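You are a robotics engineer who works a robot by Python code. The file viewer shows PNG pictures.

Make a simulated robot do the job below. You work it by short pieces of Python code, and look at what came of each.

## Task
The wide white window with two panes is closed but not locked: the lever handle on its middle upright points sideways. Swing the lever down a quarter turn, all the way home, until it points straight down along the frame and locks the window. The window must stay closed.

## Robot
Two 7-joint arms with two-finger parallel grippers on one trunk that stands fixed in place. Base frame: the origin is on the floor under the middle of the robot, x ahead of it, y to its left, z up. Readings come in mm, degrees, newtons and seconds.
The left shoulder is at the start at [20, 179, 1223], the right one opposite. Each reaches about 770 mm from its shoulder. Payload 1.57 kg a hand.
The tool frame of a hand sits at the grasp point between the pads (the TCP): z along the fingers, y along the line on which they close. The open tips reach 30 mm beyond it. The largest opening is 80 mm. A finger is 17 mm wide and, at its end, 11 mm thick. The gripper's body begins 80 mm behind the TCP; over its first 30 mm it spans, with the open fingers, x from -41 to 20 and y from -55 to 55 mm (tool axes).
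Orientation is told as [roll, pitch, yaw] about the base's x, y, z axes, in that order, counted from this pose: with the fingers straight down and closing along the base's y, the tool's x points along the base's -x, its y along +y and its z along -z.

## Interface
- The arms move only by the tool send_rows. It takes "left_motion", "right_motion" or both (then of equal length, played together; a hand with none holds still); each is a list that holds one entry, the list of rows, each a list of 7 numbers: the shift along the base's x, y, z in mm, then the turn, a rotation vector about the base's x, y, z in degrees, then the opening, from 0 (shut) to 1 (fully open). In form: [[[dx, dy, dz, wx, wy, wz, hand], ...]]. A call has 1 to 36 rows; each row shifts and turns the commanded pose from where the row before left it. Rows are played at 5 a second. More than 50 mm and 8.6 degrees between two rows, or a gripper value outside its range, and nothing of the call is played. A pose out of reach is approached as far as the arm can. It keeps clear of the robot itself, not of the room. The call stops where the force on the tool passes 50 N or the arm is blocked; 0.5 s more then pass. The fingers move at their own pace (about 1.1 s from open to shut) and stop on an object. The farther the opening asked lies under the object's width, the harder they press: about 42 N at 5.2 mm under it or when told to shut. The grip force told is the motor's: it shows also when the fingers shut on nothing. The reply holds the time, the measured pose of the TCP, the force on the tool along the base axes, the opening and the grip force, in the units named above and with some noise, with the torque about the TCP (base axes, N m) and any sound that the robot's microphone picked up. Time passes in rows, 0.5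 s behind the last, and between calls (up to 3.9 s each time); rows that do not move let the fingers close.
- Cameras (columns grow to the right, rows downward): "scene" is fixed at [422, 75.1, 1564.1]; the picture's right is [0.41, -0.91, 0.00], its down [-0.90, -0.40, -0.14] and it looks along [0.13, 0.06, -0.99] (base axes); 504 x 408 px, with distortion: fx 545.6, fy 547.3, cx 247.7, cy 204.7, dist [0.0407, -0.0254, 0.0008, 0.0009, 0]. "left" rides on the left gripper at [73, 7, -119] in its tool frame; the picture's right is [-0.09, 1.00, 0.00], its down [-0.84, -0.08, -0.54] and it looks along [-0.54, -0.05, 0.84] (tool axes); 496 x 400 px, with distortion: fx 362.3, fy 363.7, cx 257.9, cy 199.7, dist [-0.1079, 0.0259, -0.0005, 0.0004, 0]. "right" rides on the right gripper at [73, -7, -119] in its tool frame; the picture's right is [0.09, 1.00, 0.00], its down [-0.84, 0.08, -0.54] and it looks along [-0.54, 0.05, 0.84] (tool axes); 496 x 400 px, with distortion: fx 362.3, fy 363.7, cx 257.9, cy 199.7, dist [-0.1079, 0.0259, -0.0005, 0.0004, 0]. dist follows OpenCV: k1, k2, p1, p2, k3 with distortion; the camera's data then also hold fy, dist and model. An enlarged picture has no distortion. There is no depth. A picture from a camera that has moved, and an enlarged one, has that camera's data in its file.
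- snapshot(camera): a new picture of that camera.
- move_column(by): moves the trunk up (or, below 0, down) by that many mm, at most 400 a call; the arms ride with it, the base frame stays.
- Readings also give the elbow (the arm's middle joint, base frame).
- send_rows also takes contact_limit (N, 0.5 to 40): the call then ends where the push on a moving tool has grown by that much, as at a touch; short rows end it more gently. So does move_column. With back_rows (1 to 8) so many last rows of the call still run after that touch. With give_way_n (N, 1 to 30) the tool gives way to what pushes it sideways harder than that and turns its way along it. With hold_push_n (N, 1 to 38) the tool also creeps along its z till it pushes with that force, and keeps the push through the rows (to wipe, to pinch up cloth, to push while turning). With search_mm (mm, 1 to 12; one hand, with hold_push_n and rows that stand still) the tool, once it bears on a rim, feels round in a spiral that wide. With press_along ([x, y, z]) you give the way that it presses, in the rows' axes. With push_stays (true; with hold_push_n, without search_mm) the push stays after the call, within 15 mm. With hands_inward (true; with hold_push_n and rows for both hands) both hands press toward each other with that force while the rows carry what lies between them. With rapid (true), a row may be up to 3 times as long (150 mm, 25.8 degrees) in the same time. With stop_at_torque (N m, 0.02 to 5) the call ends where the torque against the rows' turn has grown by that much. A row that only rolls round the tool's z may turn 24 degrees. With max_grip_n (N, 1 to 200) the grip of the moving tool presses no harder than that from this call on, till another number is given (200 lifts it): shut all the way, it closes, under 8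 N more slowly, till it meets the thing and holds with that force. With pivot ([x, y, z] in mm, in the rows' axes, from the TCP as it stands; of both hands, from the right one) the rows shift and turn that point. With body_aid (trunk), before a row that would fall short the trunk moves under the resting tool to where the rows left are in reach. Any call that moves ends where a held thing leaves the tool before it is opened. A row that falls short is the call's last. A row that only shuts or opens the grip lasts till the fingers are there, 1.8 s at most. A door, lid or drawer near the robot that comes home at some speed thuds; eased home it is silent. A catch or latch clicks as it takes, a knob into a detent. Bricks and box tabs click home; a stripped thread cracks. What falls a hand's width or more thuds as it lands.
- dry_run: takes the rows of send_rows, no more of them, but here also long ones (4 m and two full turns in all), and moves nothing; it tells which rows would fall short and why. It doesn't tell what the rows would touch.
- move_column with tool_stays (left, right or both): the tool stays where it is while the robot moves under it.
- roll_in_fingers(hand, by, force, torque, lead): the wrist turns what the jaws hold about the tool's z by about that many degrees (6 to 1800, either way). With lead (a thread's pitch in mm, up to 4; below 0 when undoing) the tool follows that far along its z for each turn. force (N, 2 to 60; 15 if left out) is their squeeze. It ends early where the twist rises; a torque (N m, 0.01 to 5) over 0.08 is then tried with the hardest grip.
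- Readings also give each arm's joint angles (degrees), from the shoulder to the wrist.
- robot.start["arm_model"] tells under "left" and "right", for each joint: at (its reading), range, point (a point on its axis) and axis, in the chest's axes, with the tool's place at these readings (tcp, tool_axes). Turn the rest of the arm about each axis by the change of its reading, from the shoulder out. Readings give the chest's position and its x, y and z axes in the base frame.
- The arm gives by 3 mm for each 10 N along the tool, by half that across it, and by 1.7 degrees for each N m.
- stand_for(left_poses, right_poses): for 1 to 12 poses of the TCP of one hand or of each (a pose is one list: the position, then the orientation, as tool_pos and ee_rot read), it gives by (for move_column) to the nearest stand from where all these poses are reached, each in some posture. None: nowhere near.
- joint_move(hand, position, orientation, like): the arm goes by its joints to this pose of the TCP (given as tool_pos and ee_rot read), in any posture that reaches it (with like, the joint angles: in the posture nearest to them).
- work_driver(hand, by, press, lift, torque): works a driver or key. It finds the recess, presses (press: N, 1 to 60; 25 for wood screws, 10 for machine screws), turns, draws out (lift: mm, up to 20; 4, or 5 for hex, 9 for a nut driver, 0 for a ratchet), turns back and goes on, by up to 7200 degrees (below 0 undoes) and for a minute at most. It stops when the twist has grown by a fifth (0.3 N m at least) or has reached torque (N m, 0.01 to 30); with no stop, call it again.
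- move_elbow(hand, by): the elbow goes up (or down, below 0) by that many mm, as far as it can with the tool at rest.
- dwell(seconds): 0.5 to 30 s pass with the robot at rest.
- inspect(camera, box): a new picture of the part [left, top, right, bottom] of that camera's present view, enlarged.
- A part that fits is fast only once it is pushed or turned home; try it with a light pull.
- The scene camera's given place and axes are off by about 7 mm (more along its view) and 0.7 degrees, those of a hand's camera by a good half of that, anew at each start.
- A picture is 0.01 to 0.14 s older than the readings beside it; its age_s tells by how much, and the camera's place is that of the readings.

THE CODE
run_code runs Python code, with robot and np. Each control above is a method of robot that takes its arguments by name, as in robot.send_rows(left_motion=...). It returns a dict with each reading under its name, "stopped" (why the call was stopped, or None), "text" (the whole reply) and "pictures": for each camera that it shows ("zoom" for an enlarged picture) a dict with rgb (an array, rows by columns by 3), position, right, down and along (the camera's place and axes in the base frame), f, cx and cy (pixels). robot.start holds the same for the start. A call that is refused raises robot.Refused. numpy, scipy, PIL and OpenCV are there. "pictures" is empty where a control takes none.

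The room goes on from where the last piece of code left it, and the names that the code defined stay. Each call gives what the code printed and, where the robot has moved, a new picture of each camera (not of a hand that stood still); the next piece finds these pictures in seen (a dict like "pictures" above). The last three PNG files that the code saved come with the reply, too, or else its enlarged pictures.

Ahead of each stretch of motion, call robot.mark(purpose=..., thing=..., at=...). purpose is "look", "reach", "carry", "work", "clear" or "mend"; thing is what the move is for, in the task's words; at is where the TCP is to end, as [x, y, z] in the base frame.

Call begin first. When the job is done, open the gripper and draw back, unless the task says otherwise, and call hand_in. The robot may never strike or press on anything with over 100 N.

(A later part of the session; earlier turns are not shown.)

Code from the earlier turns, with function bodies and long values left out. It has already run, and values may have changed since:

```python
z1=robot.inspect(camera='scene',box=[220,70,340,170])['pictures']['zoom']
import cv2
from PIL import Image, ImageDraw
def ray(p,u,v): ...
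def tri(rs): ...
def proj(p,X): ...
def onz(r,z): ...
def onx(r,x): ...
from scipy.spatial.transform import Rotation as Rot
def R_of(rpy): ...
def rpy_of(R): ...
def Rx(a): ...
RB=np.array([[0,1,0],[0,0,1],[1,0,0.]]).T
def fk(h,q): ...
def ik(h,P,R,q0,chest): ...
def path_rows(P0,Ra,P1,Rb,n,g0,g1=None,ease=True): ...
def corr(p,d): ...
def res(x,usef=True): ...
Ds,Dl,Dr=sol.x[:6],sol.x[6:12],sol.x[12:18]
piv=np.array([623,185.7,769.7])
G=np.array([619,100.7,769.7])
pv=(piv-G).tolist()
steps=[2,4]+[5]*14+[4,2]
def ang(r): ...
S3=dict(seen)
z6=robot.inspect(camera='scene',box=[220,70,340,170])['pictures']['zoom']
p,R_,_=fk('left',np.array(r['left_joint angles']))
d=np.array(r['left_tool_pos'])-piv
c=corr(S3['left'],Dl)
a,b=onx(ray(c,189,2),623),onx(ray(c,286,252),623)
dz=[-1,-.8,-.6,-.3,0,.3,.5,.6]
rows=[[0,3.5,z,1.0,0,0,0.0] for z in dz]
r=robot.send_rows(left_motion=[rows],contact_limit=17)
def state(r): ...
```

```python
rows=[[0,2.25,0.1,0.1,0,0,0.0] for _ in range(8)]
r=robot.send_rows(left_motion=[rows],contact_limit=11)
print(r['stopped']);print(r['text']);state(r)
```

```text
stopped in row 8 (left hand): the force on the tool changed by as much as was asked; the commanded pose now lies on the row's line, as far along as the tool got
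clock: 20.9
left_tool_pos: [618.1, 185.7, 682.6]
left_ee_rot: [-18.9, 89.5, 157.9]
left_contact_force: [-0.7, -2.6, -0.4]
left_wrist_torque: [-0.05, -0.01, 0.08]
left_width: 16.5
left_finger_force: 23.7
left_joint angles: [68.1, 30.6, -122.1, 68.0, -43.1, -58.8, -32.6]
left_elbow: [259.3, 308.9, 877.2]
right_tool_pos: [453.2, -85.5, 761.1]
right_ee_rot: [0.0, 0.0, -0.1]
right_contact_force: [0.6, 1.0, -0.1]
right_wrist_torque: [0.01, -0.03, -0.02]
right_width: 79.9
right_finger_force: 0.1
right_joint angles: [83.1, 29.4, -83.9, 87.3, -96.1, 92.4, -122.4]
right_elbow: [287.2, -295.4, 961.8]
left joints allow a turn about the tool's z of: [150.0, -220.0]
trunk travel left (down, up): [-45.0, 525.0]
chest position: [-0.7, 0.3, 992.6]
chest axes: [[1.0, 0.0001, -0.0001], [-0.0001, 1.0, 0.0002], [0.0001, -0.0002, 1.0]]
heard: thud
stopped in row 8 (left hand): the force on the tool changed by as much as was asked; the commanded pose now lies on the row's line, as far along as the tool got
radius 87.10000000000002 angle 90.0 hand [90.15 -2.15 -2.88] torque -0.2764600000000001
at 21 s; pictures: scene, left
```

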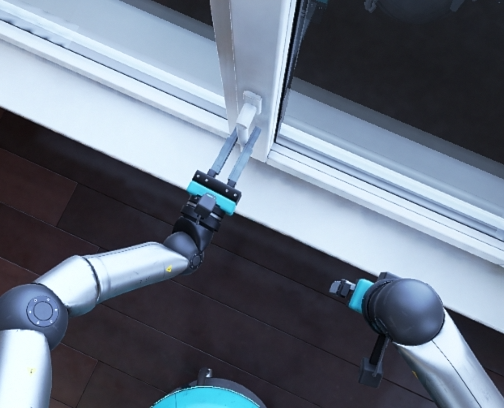

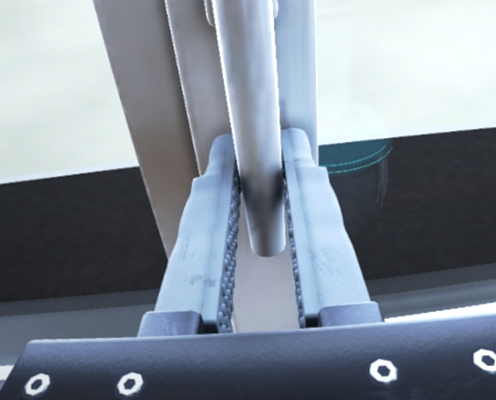

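```python
S4=dict(seen)
z7=robot.inspect(camera='left',box=[90,0,430,274])['pictures']['zoom']
z8=robot.inspect(camera='scene',box=[220,70,340,170])['pictures']['zoom']
c=corr(S4['left'],Dl)
def lineang(c,p,q,x):
    a,b=onx(ray(c,*p),x),onx(ray(c,*q),x);return a,b,np.degrees(np.arctan2(-(b-a)[2],-(b-a)[1]))
print('lever',lineang(c,(243,2),(268.5,251),623))
print('stile R',lineang(c,(315,2),(319,140),670))
print('stile L',lineang(c,(165,2),(197,165),665))
im=Image.fromarray(z7['rgb']).resize((z7['rgb'].shape[1]*2,z7['rgb'].shape[0]*2),Image.LANCZOS);d=ImageDraw.Draw(im)
for dy in (-8.5,0,8.5):
    q=proj(corr(z7,Dl),np.array([piv+[0,dy,0],piv+[0,dy,-120]]))*2
    d.line([tuple(q[0]),tuple(q[1])],fill='red')
im.save('l.png');Image.fromarray(np.hstack([z1['rgb'],z8['rgb']])).save('cmp.png')
```

```text
lever (array([623.  , 185.31, 741.96]), array([623.  , 185.28, 640.86]), np.float64(89.98614063915058))
stile R (array([670.  , 153.91, 735.99]), array([670.  , 152.92, 670.83]), np.float64(89.1213384660716))
stile L (array([665.  , 216.8 , 742.75]), array([665.  , 216.86, 666.63]), np.float64(90.04805396206638))
at 21 s; pictures: l.png, cmp.png
```

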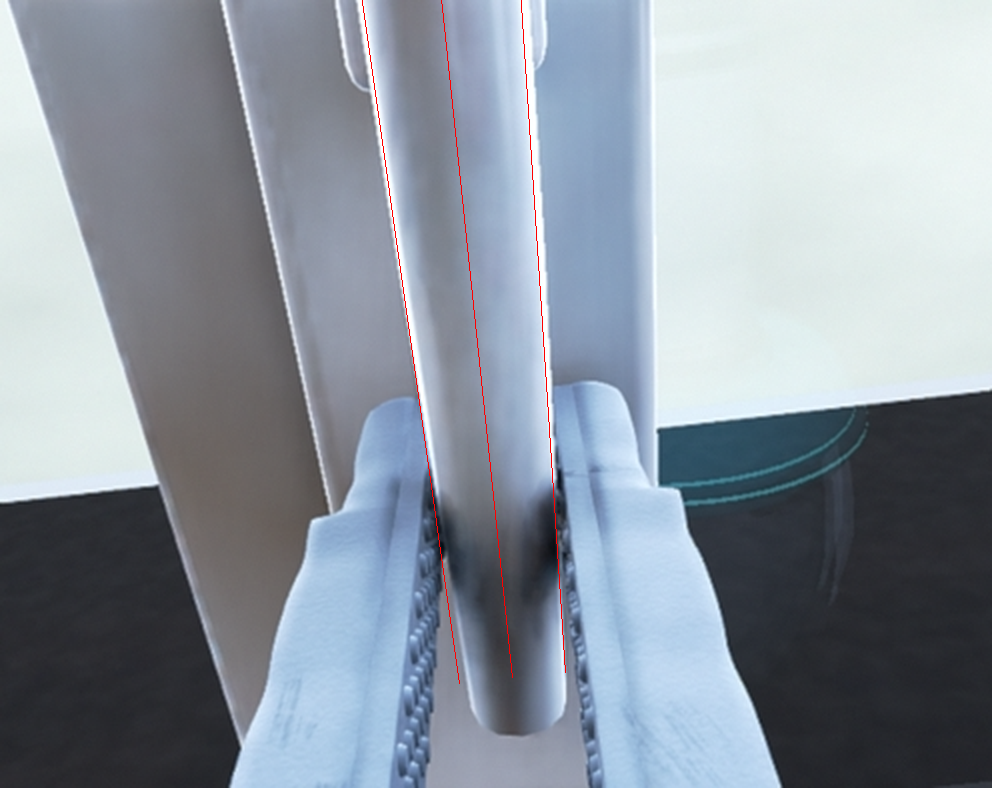

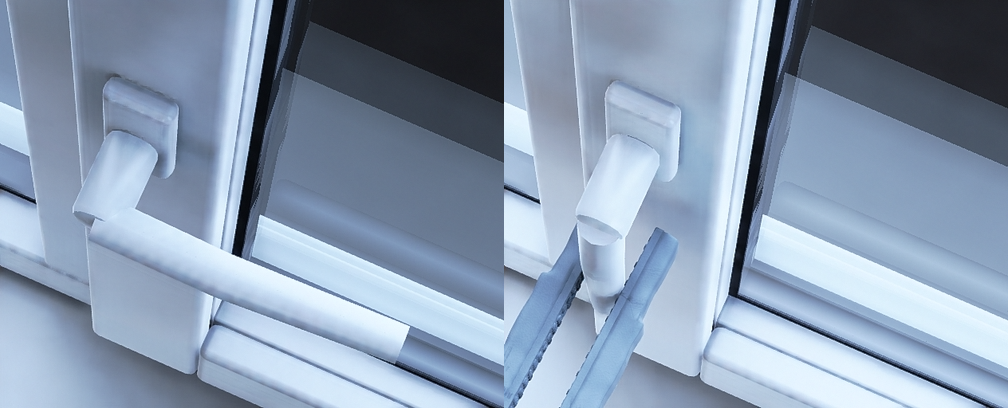

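```python
def shift(a,b,box,m=10):
    l,t,rr,bb=box
    def g(p):
        x=cv2.GaussianBlur(cv2.cvtColor(p['rgb'],cv2.COLOR_RGB2GRAY).astype(np.float32),(0,0),1)
        return np.hypot(cv2.Sobel(x,-1,1,0),cv2.Sobel(x,-1,0,1))
    A,B=g(a),g(b)
    R_=cv2.matchTemplate(B[t-m:bb+m,l-m:rr+m],A[t:bb,l:rr],cv2.TM_CCOEFF_NORMED)
    R2=cv2.resize(R_,None,fx=10,fy=10,interpolation=cv2.INTER_CUBIC)
    _,v,_,loc=cv2.minMaxLoc(R2);return (np.array(loc)+.5)/10-.5-m,round(v,2)
for z in (z6,z8):
    print('plate',shift(z1,z,(95,65,190,128)),'left pane',shift(z1,z,(10,90,50,230)),'sash corner',shift(z1,z,(180,330,260,395)))
print('mm per px',800/z1['f'])
print(R_of(r['left_ee_rot']))
```

```text
plate (array([0.05, 0.25]), 0.9) left pane (array([-0.05, -0.05]), 0.95) sash corner (array([10.35,  4.45]), 0.61)
plate (array([-1.55,  3.65]), 0.86) left pane (array([0.15, 0.05]), 0.96) sash corner (array([-1.05,  2.35]), 0.96)
mm per px 0.35749396728930194
[[ 0.01 -0.06  1.  ]
 [-0.   -1.   -0.06]
 [ 1.   -0.   -0.01]]
at 21 s; pictures: none, as the robot has not moved
```

```python
robot.mark(purpose='work',thing='lever handle of the window',at=[620,185.7,682.6])
r=robot.send_rows(left_motion=[[[1.2,0,0,0,0,0,0.0]]*3],contact_limit=8)
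print(r['stopped']);print(r['text']);state(r)
z9=robot.inspect(camera='scene',box=[220,70,340,170])['pictures']['zoom']
print('plate',shift(z1,z9,(95,65,190,128)),'sash corner',shift(z1,z9,(180,330,260,395)))
```

```text
None
clock: 21.8
left_tool_pos: [618.7, 185.0, 682.4]
left_ee_rot: [-18.6, 89.4, 158.2]
left_contact_force: [-6.4, -3.1, 0.6]
left_wrist_torque: [-0.06, -0.01, 0.04]
left_width: 16.5
left_finger_force: 24.4
left_joint angles: [68.1, 30.4, -122.0, 67.4, -43.4, -58.4, -32.2]
left_elbow: [256.1, 306.0, 880.2]
right_tool_pos: [452.8, -85.4, 761.3]
right_ee_rot: [0.0, 0.0, -0.1]
right_contact_force: [-0.1, 0.5, 0.4]
right_wrist_torque: [0.01, 0.01, 0.04]
right_width: 79.9
right_finger_force: 0.0
right_joint angles: [83.1, 29.4, -83.9, 87.3, -96.1, 92.4, -122.4]
right_elbow: [287.2, -295.4, 961.8]
left joints allow a turn about the tool's z of: [150.0, -220.0]
trunk travel left (down, up): [-45.0, 525.0]
chest position: [-1.2, 0.2, 992.6]
chest axes: [[1.0, 0.0, 0.0005], [0.0, 1.0, 0.0002], [-0.0005, -0.0002, 1.0]]
radius 87.302806369555 angle 89.5405935148855 hand [90.18 -2.07 -2.96] torque -0.3310500000000002
plate (array([0.05, 0.25]), 0.89) sash corner (array([0.05, 0.05]), 0.96)
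at 22 s; pictures: scene, 031_zoom.png
```

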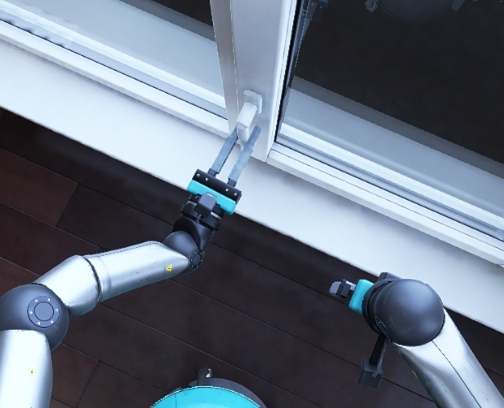

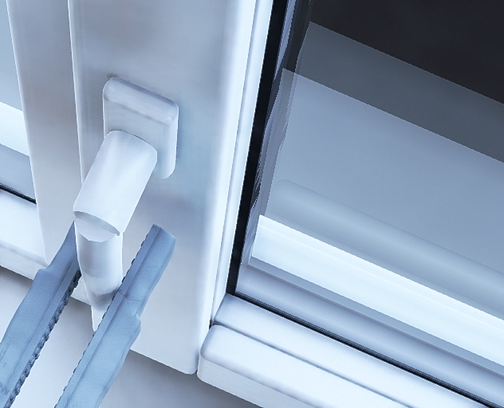

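```python
robot.mark(purpose='clear',thing='lever handle of the window',at=[492,187,683])
rows=[[0,0,0,0,0,0,0.7]]+path_rows([0,0,0],RB,[-130,0,0],RB,7,0.7,1.0)
r=robot.send_rows(left_motion=[rows])
print(r['stopped']);print(r['text'])
z10=robot.inspect(camera='scene',box=[220,70,340,170])['pictures']['zoom']
print('plate',shift(z1,z10,(95,65,190,128)),'sash corner',shift(z1,z10,(180,330,260,395)))
z11=robot.inspect(camera='left',box=[170,0,320,120])['pictures']['zoom']
print(proj(corr(z11,Dl),np.array([piv+[0,0,-60],piv+[0,0,-120]])))
```

```text
None
clock: 24.7
left_tool_pos: [490.8, 187.5, 681.6]
left_ee_rot: [24.9, 89.9, -157.8]
left_contact_force: [0.1, 0.0, 0.1]
left_wrist_torque: [0.04, 0.02, -0.01]
left_width: 77.4
left_finger_force: 0.1
left_joint angles: [64.3, 44.9, -123.6, 99.4, -48.3, -77.6, -44.7]
left_elbow: [216.6, 368.2, 880.8]
right_tool_pos: [453.1, -85.2, 761.1]
right_ee_rot: [0.0, 0.0, -0.1]
right_contact_force: [0.8, -0.4, -0.4]
right_wrist_torque: [-0.01, -0.03, -0.04]
right_width: 79.9
right_finger_force: 0.0
right_joint angles: [83.1, 29.4, -83.9, 87.3, -96.2, 92.4, -122.4]
right_elbow: [287.2, -295.4, 961.8]
left joints allow a turn about the tool's z of: [140.0, -230.0]
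trunk travel left (down, up): [-46.0, 524.0]
chest position: [-0.7, 0.4, 992.9]
chest axes: [[1.0, 0.0, -0.0001], [0.0, 1.0, 0.0], [0.0001, 0.0, 1.0]]
plate (array([-0.05,  0.25]), 0.89) sash corner (array([0.05, 0.15]), 0.97)
[[258.85 149.73]
 [285.31 423.86]]
at 25 s; pictures: scene, left, 034_zoom.png, 035_zoom.png
```

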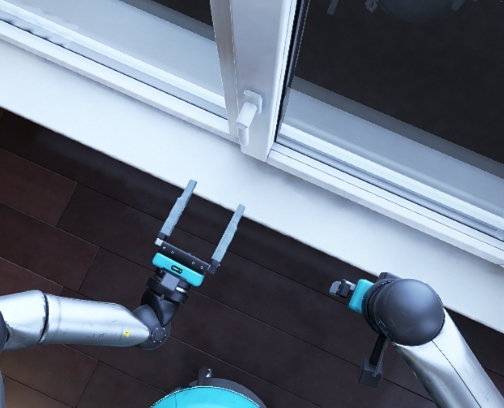

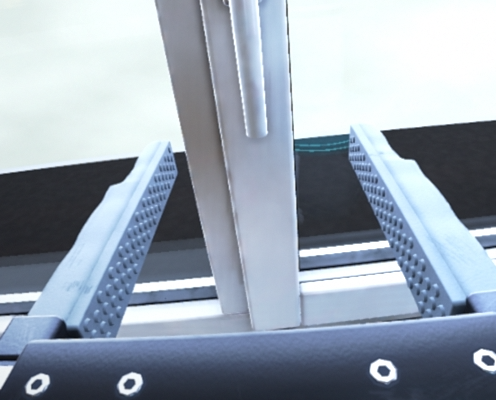

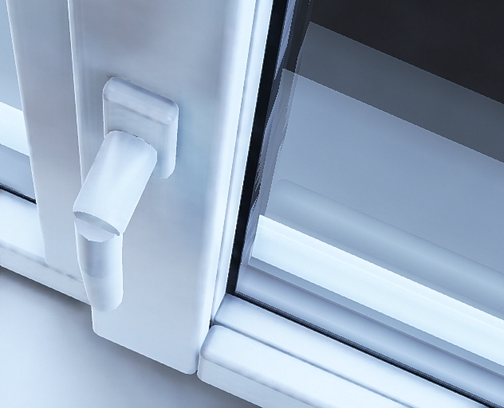

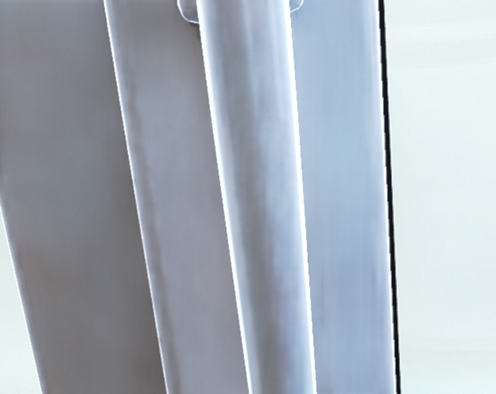

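```python
c=corr(z11,Dl)
print('lever',lineang(c,(243,2),(282,392),623))
print('stile L',lineang(c,(104,2),(167,392),665))
print('stile R',lineang(c,(378,2),(395,392),670))
```

```text
lever (array([623.  , 186.02, 736.28]), array([623.  , 185.77, 657.53]), np.float64(89.82126087555808))
stile L (array([665.  , 216.69, 736.67]), array([665.  , 216.12, 645.11]), np.float64(89.64488281048511))
stile R (array([670.  , 154.73, 730.7 ]), array([670.  , 154.36, 636.62]), np.float64(89.7744881798335))
at 25 s; pictures: none, as the robot has not moved
```

Request:
hand_in()

```text
Handed in.
```

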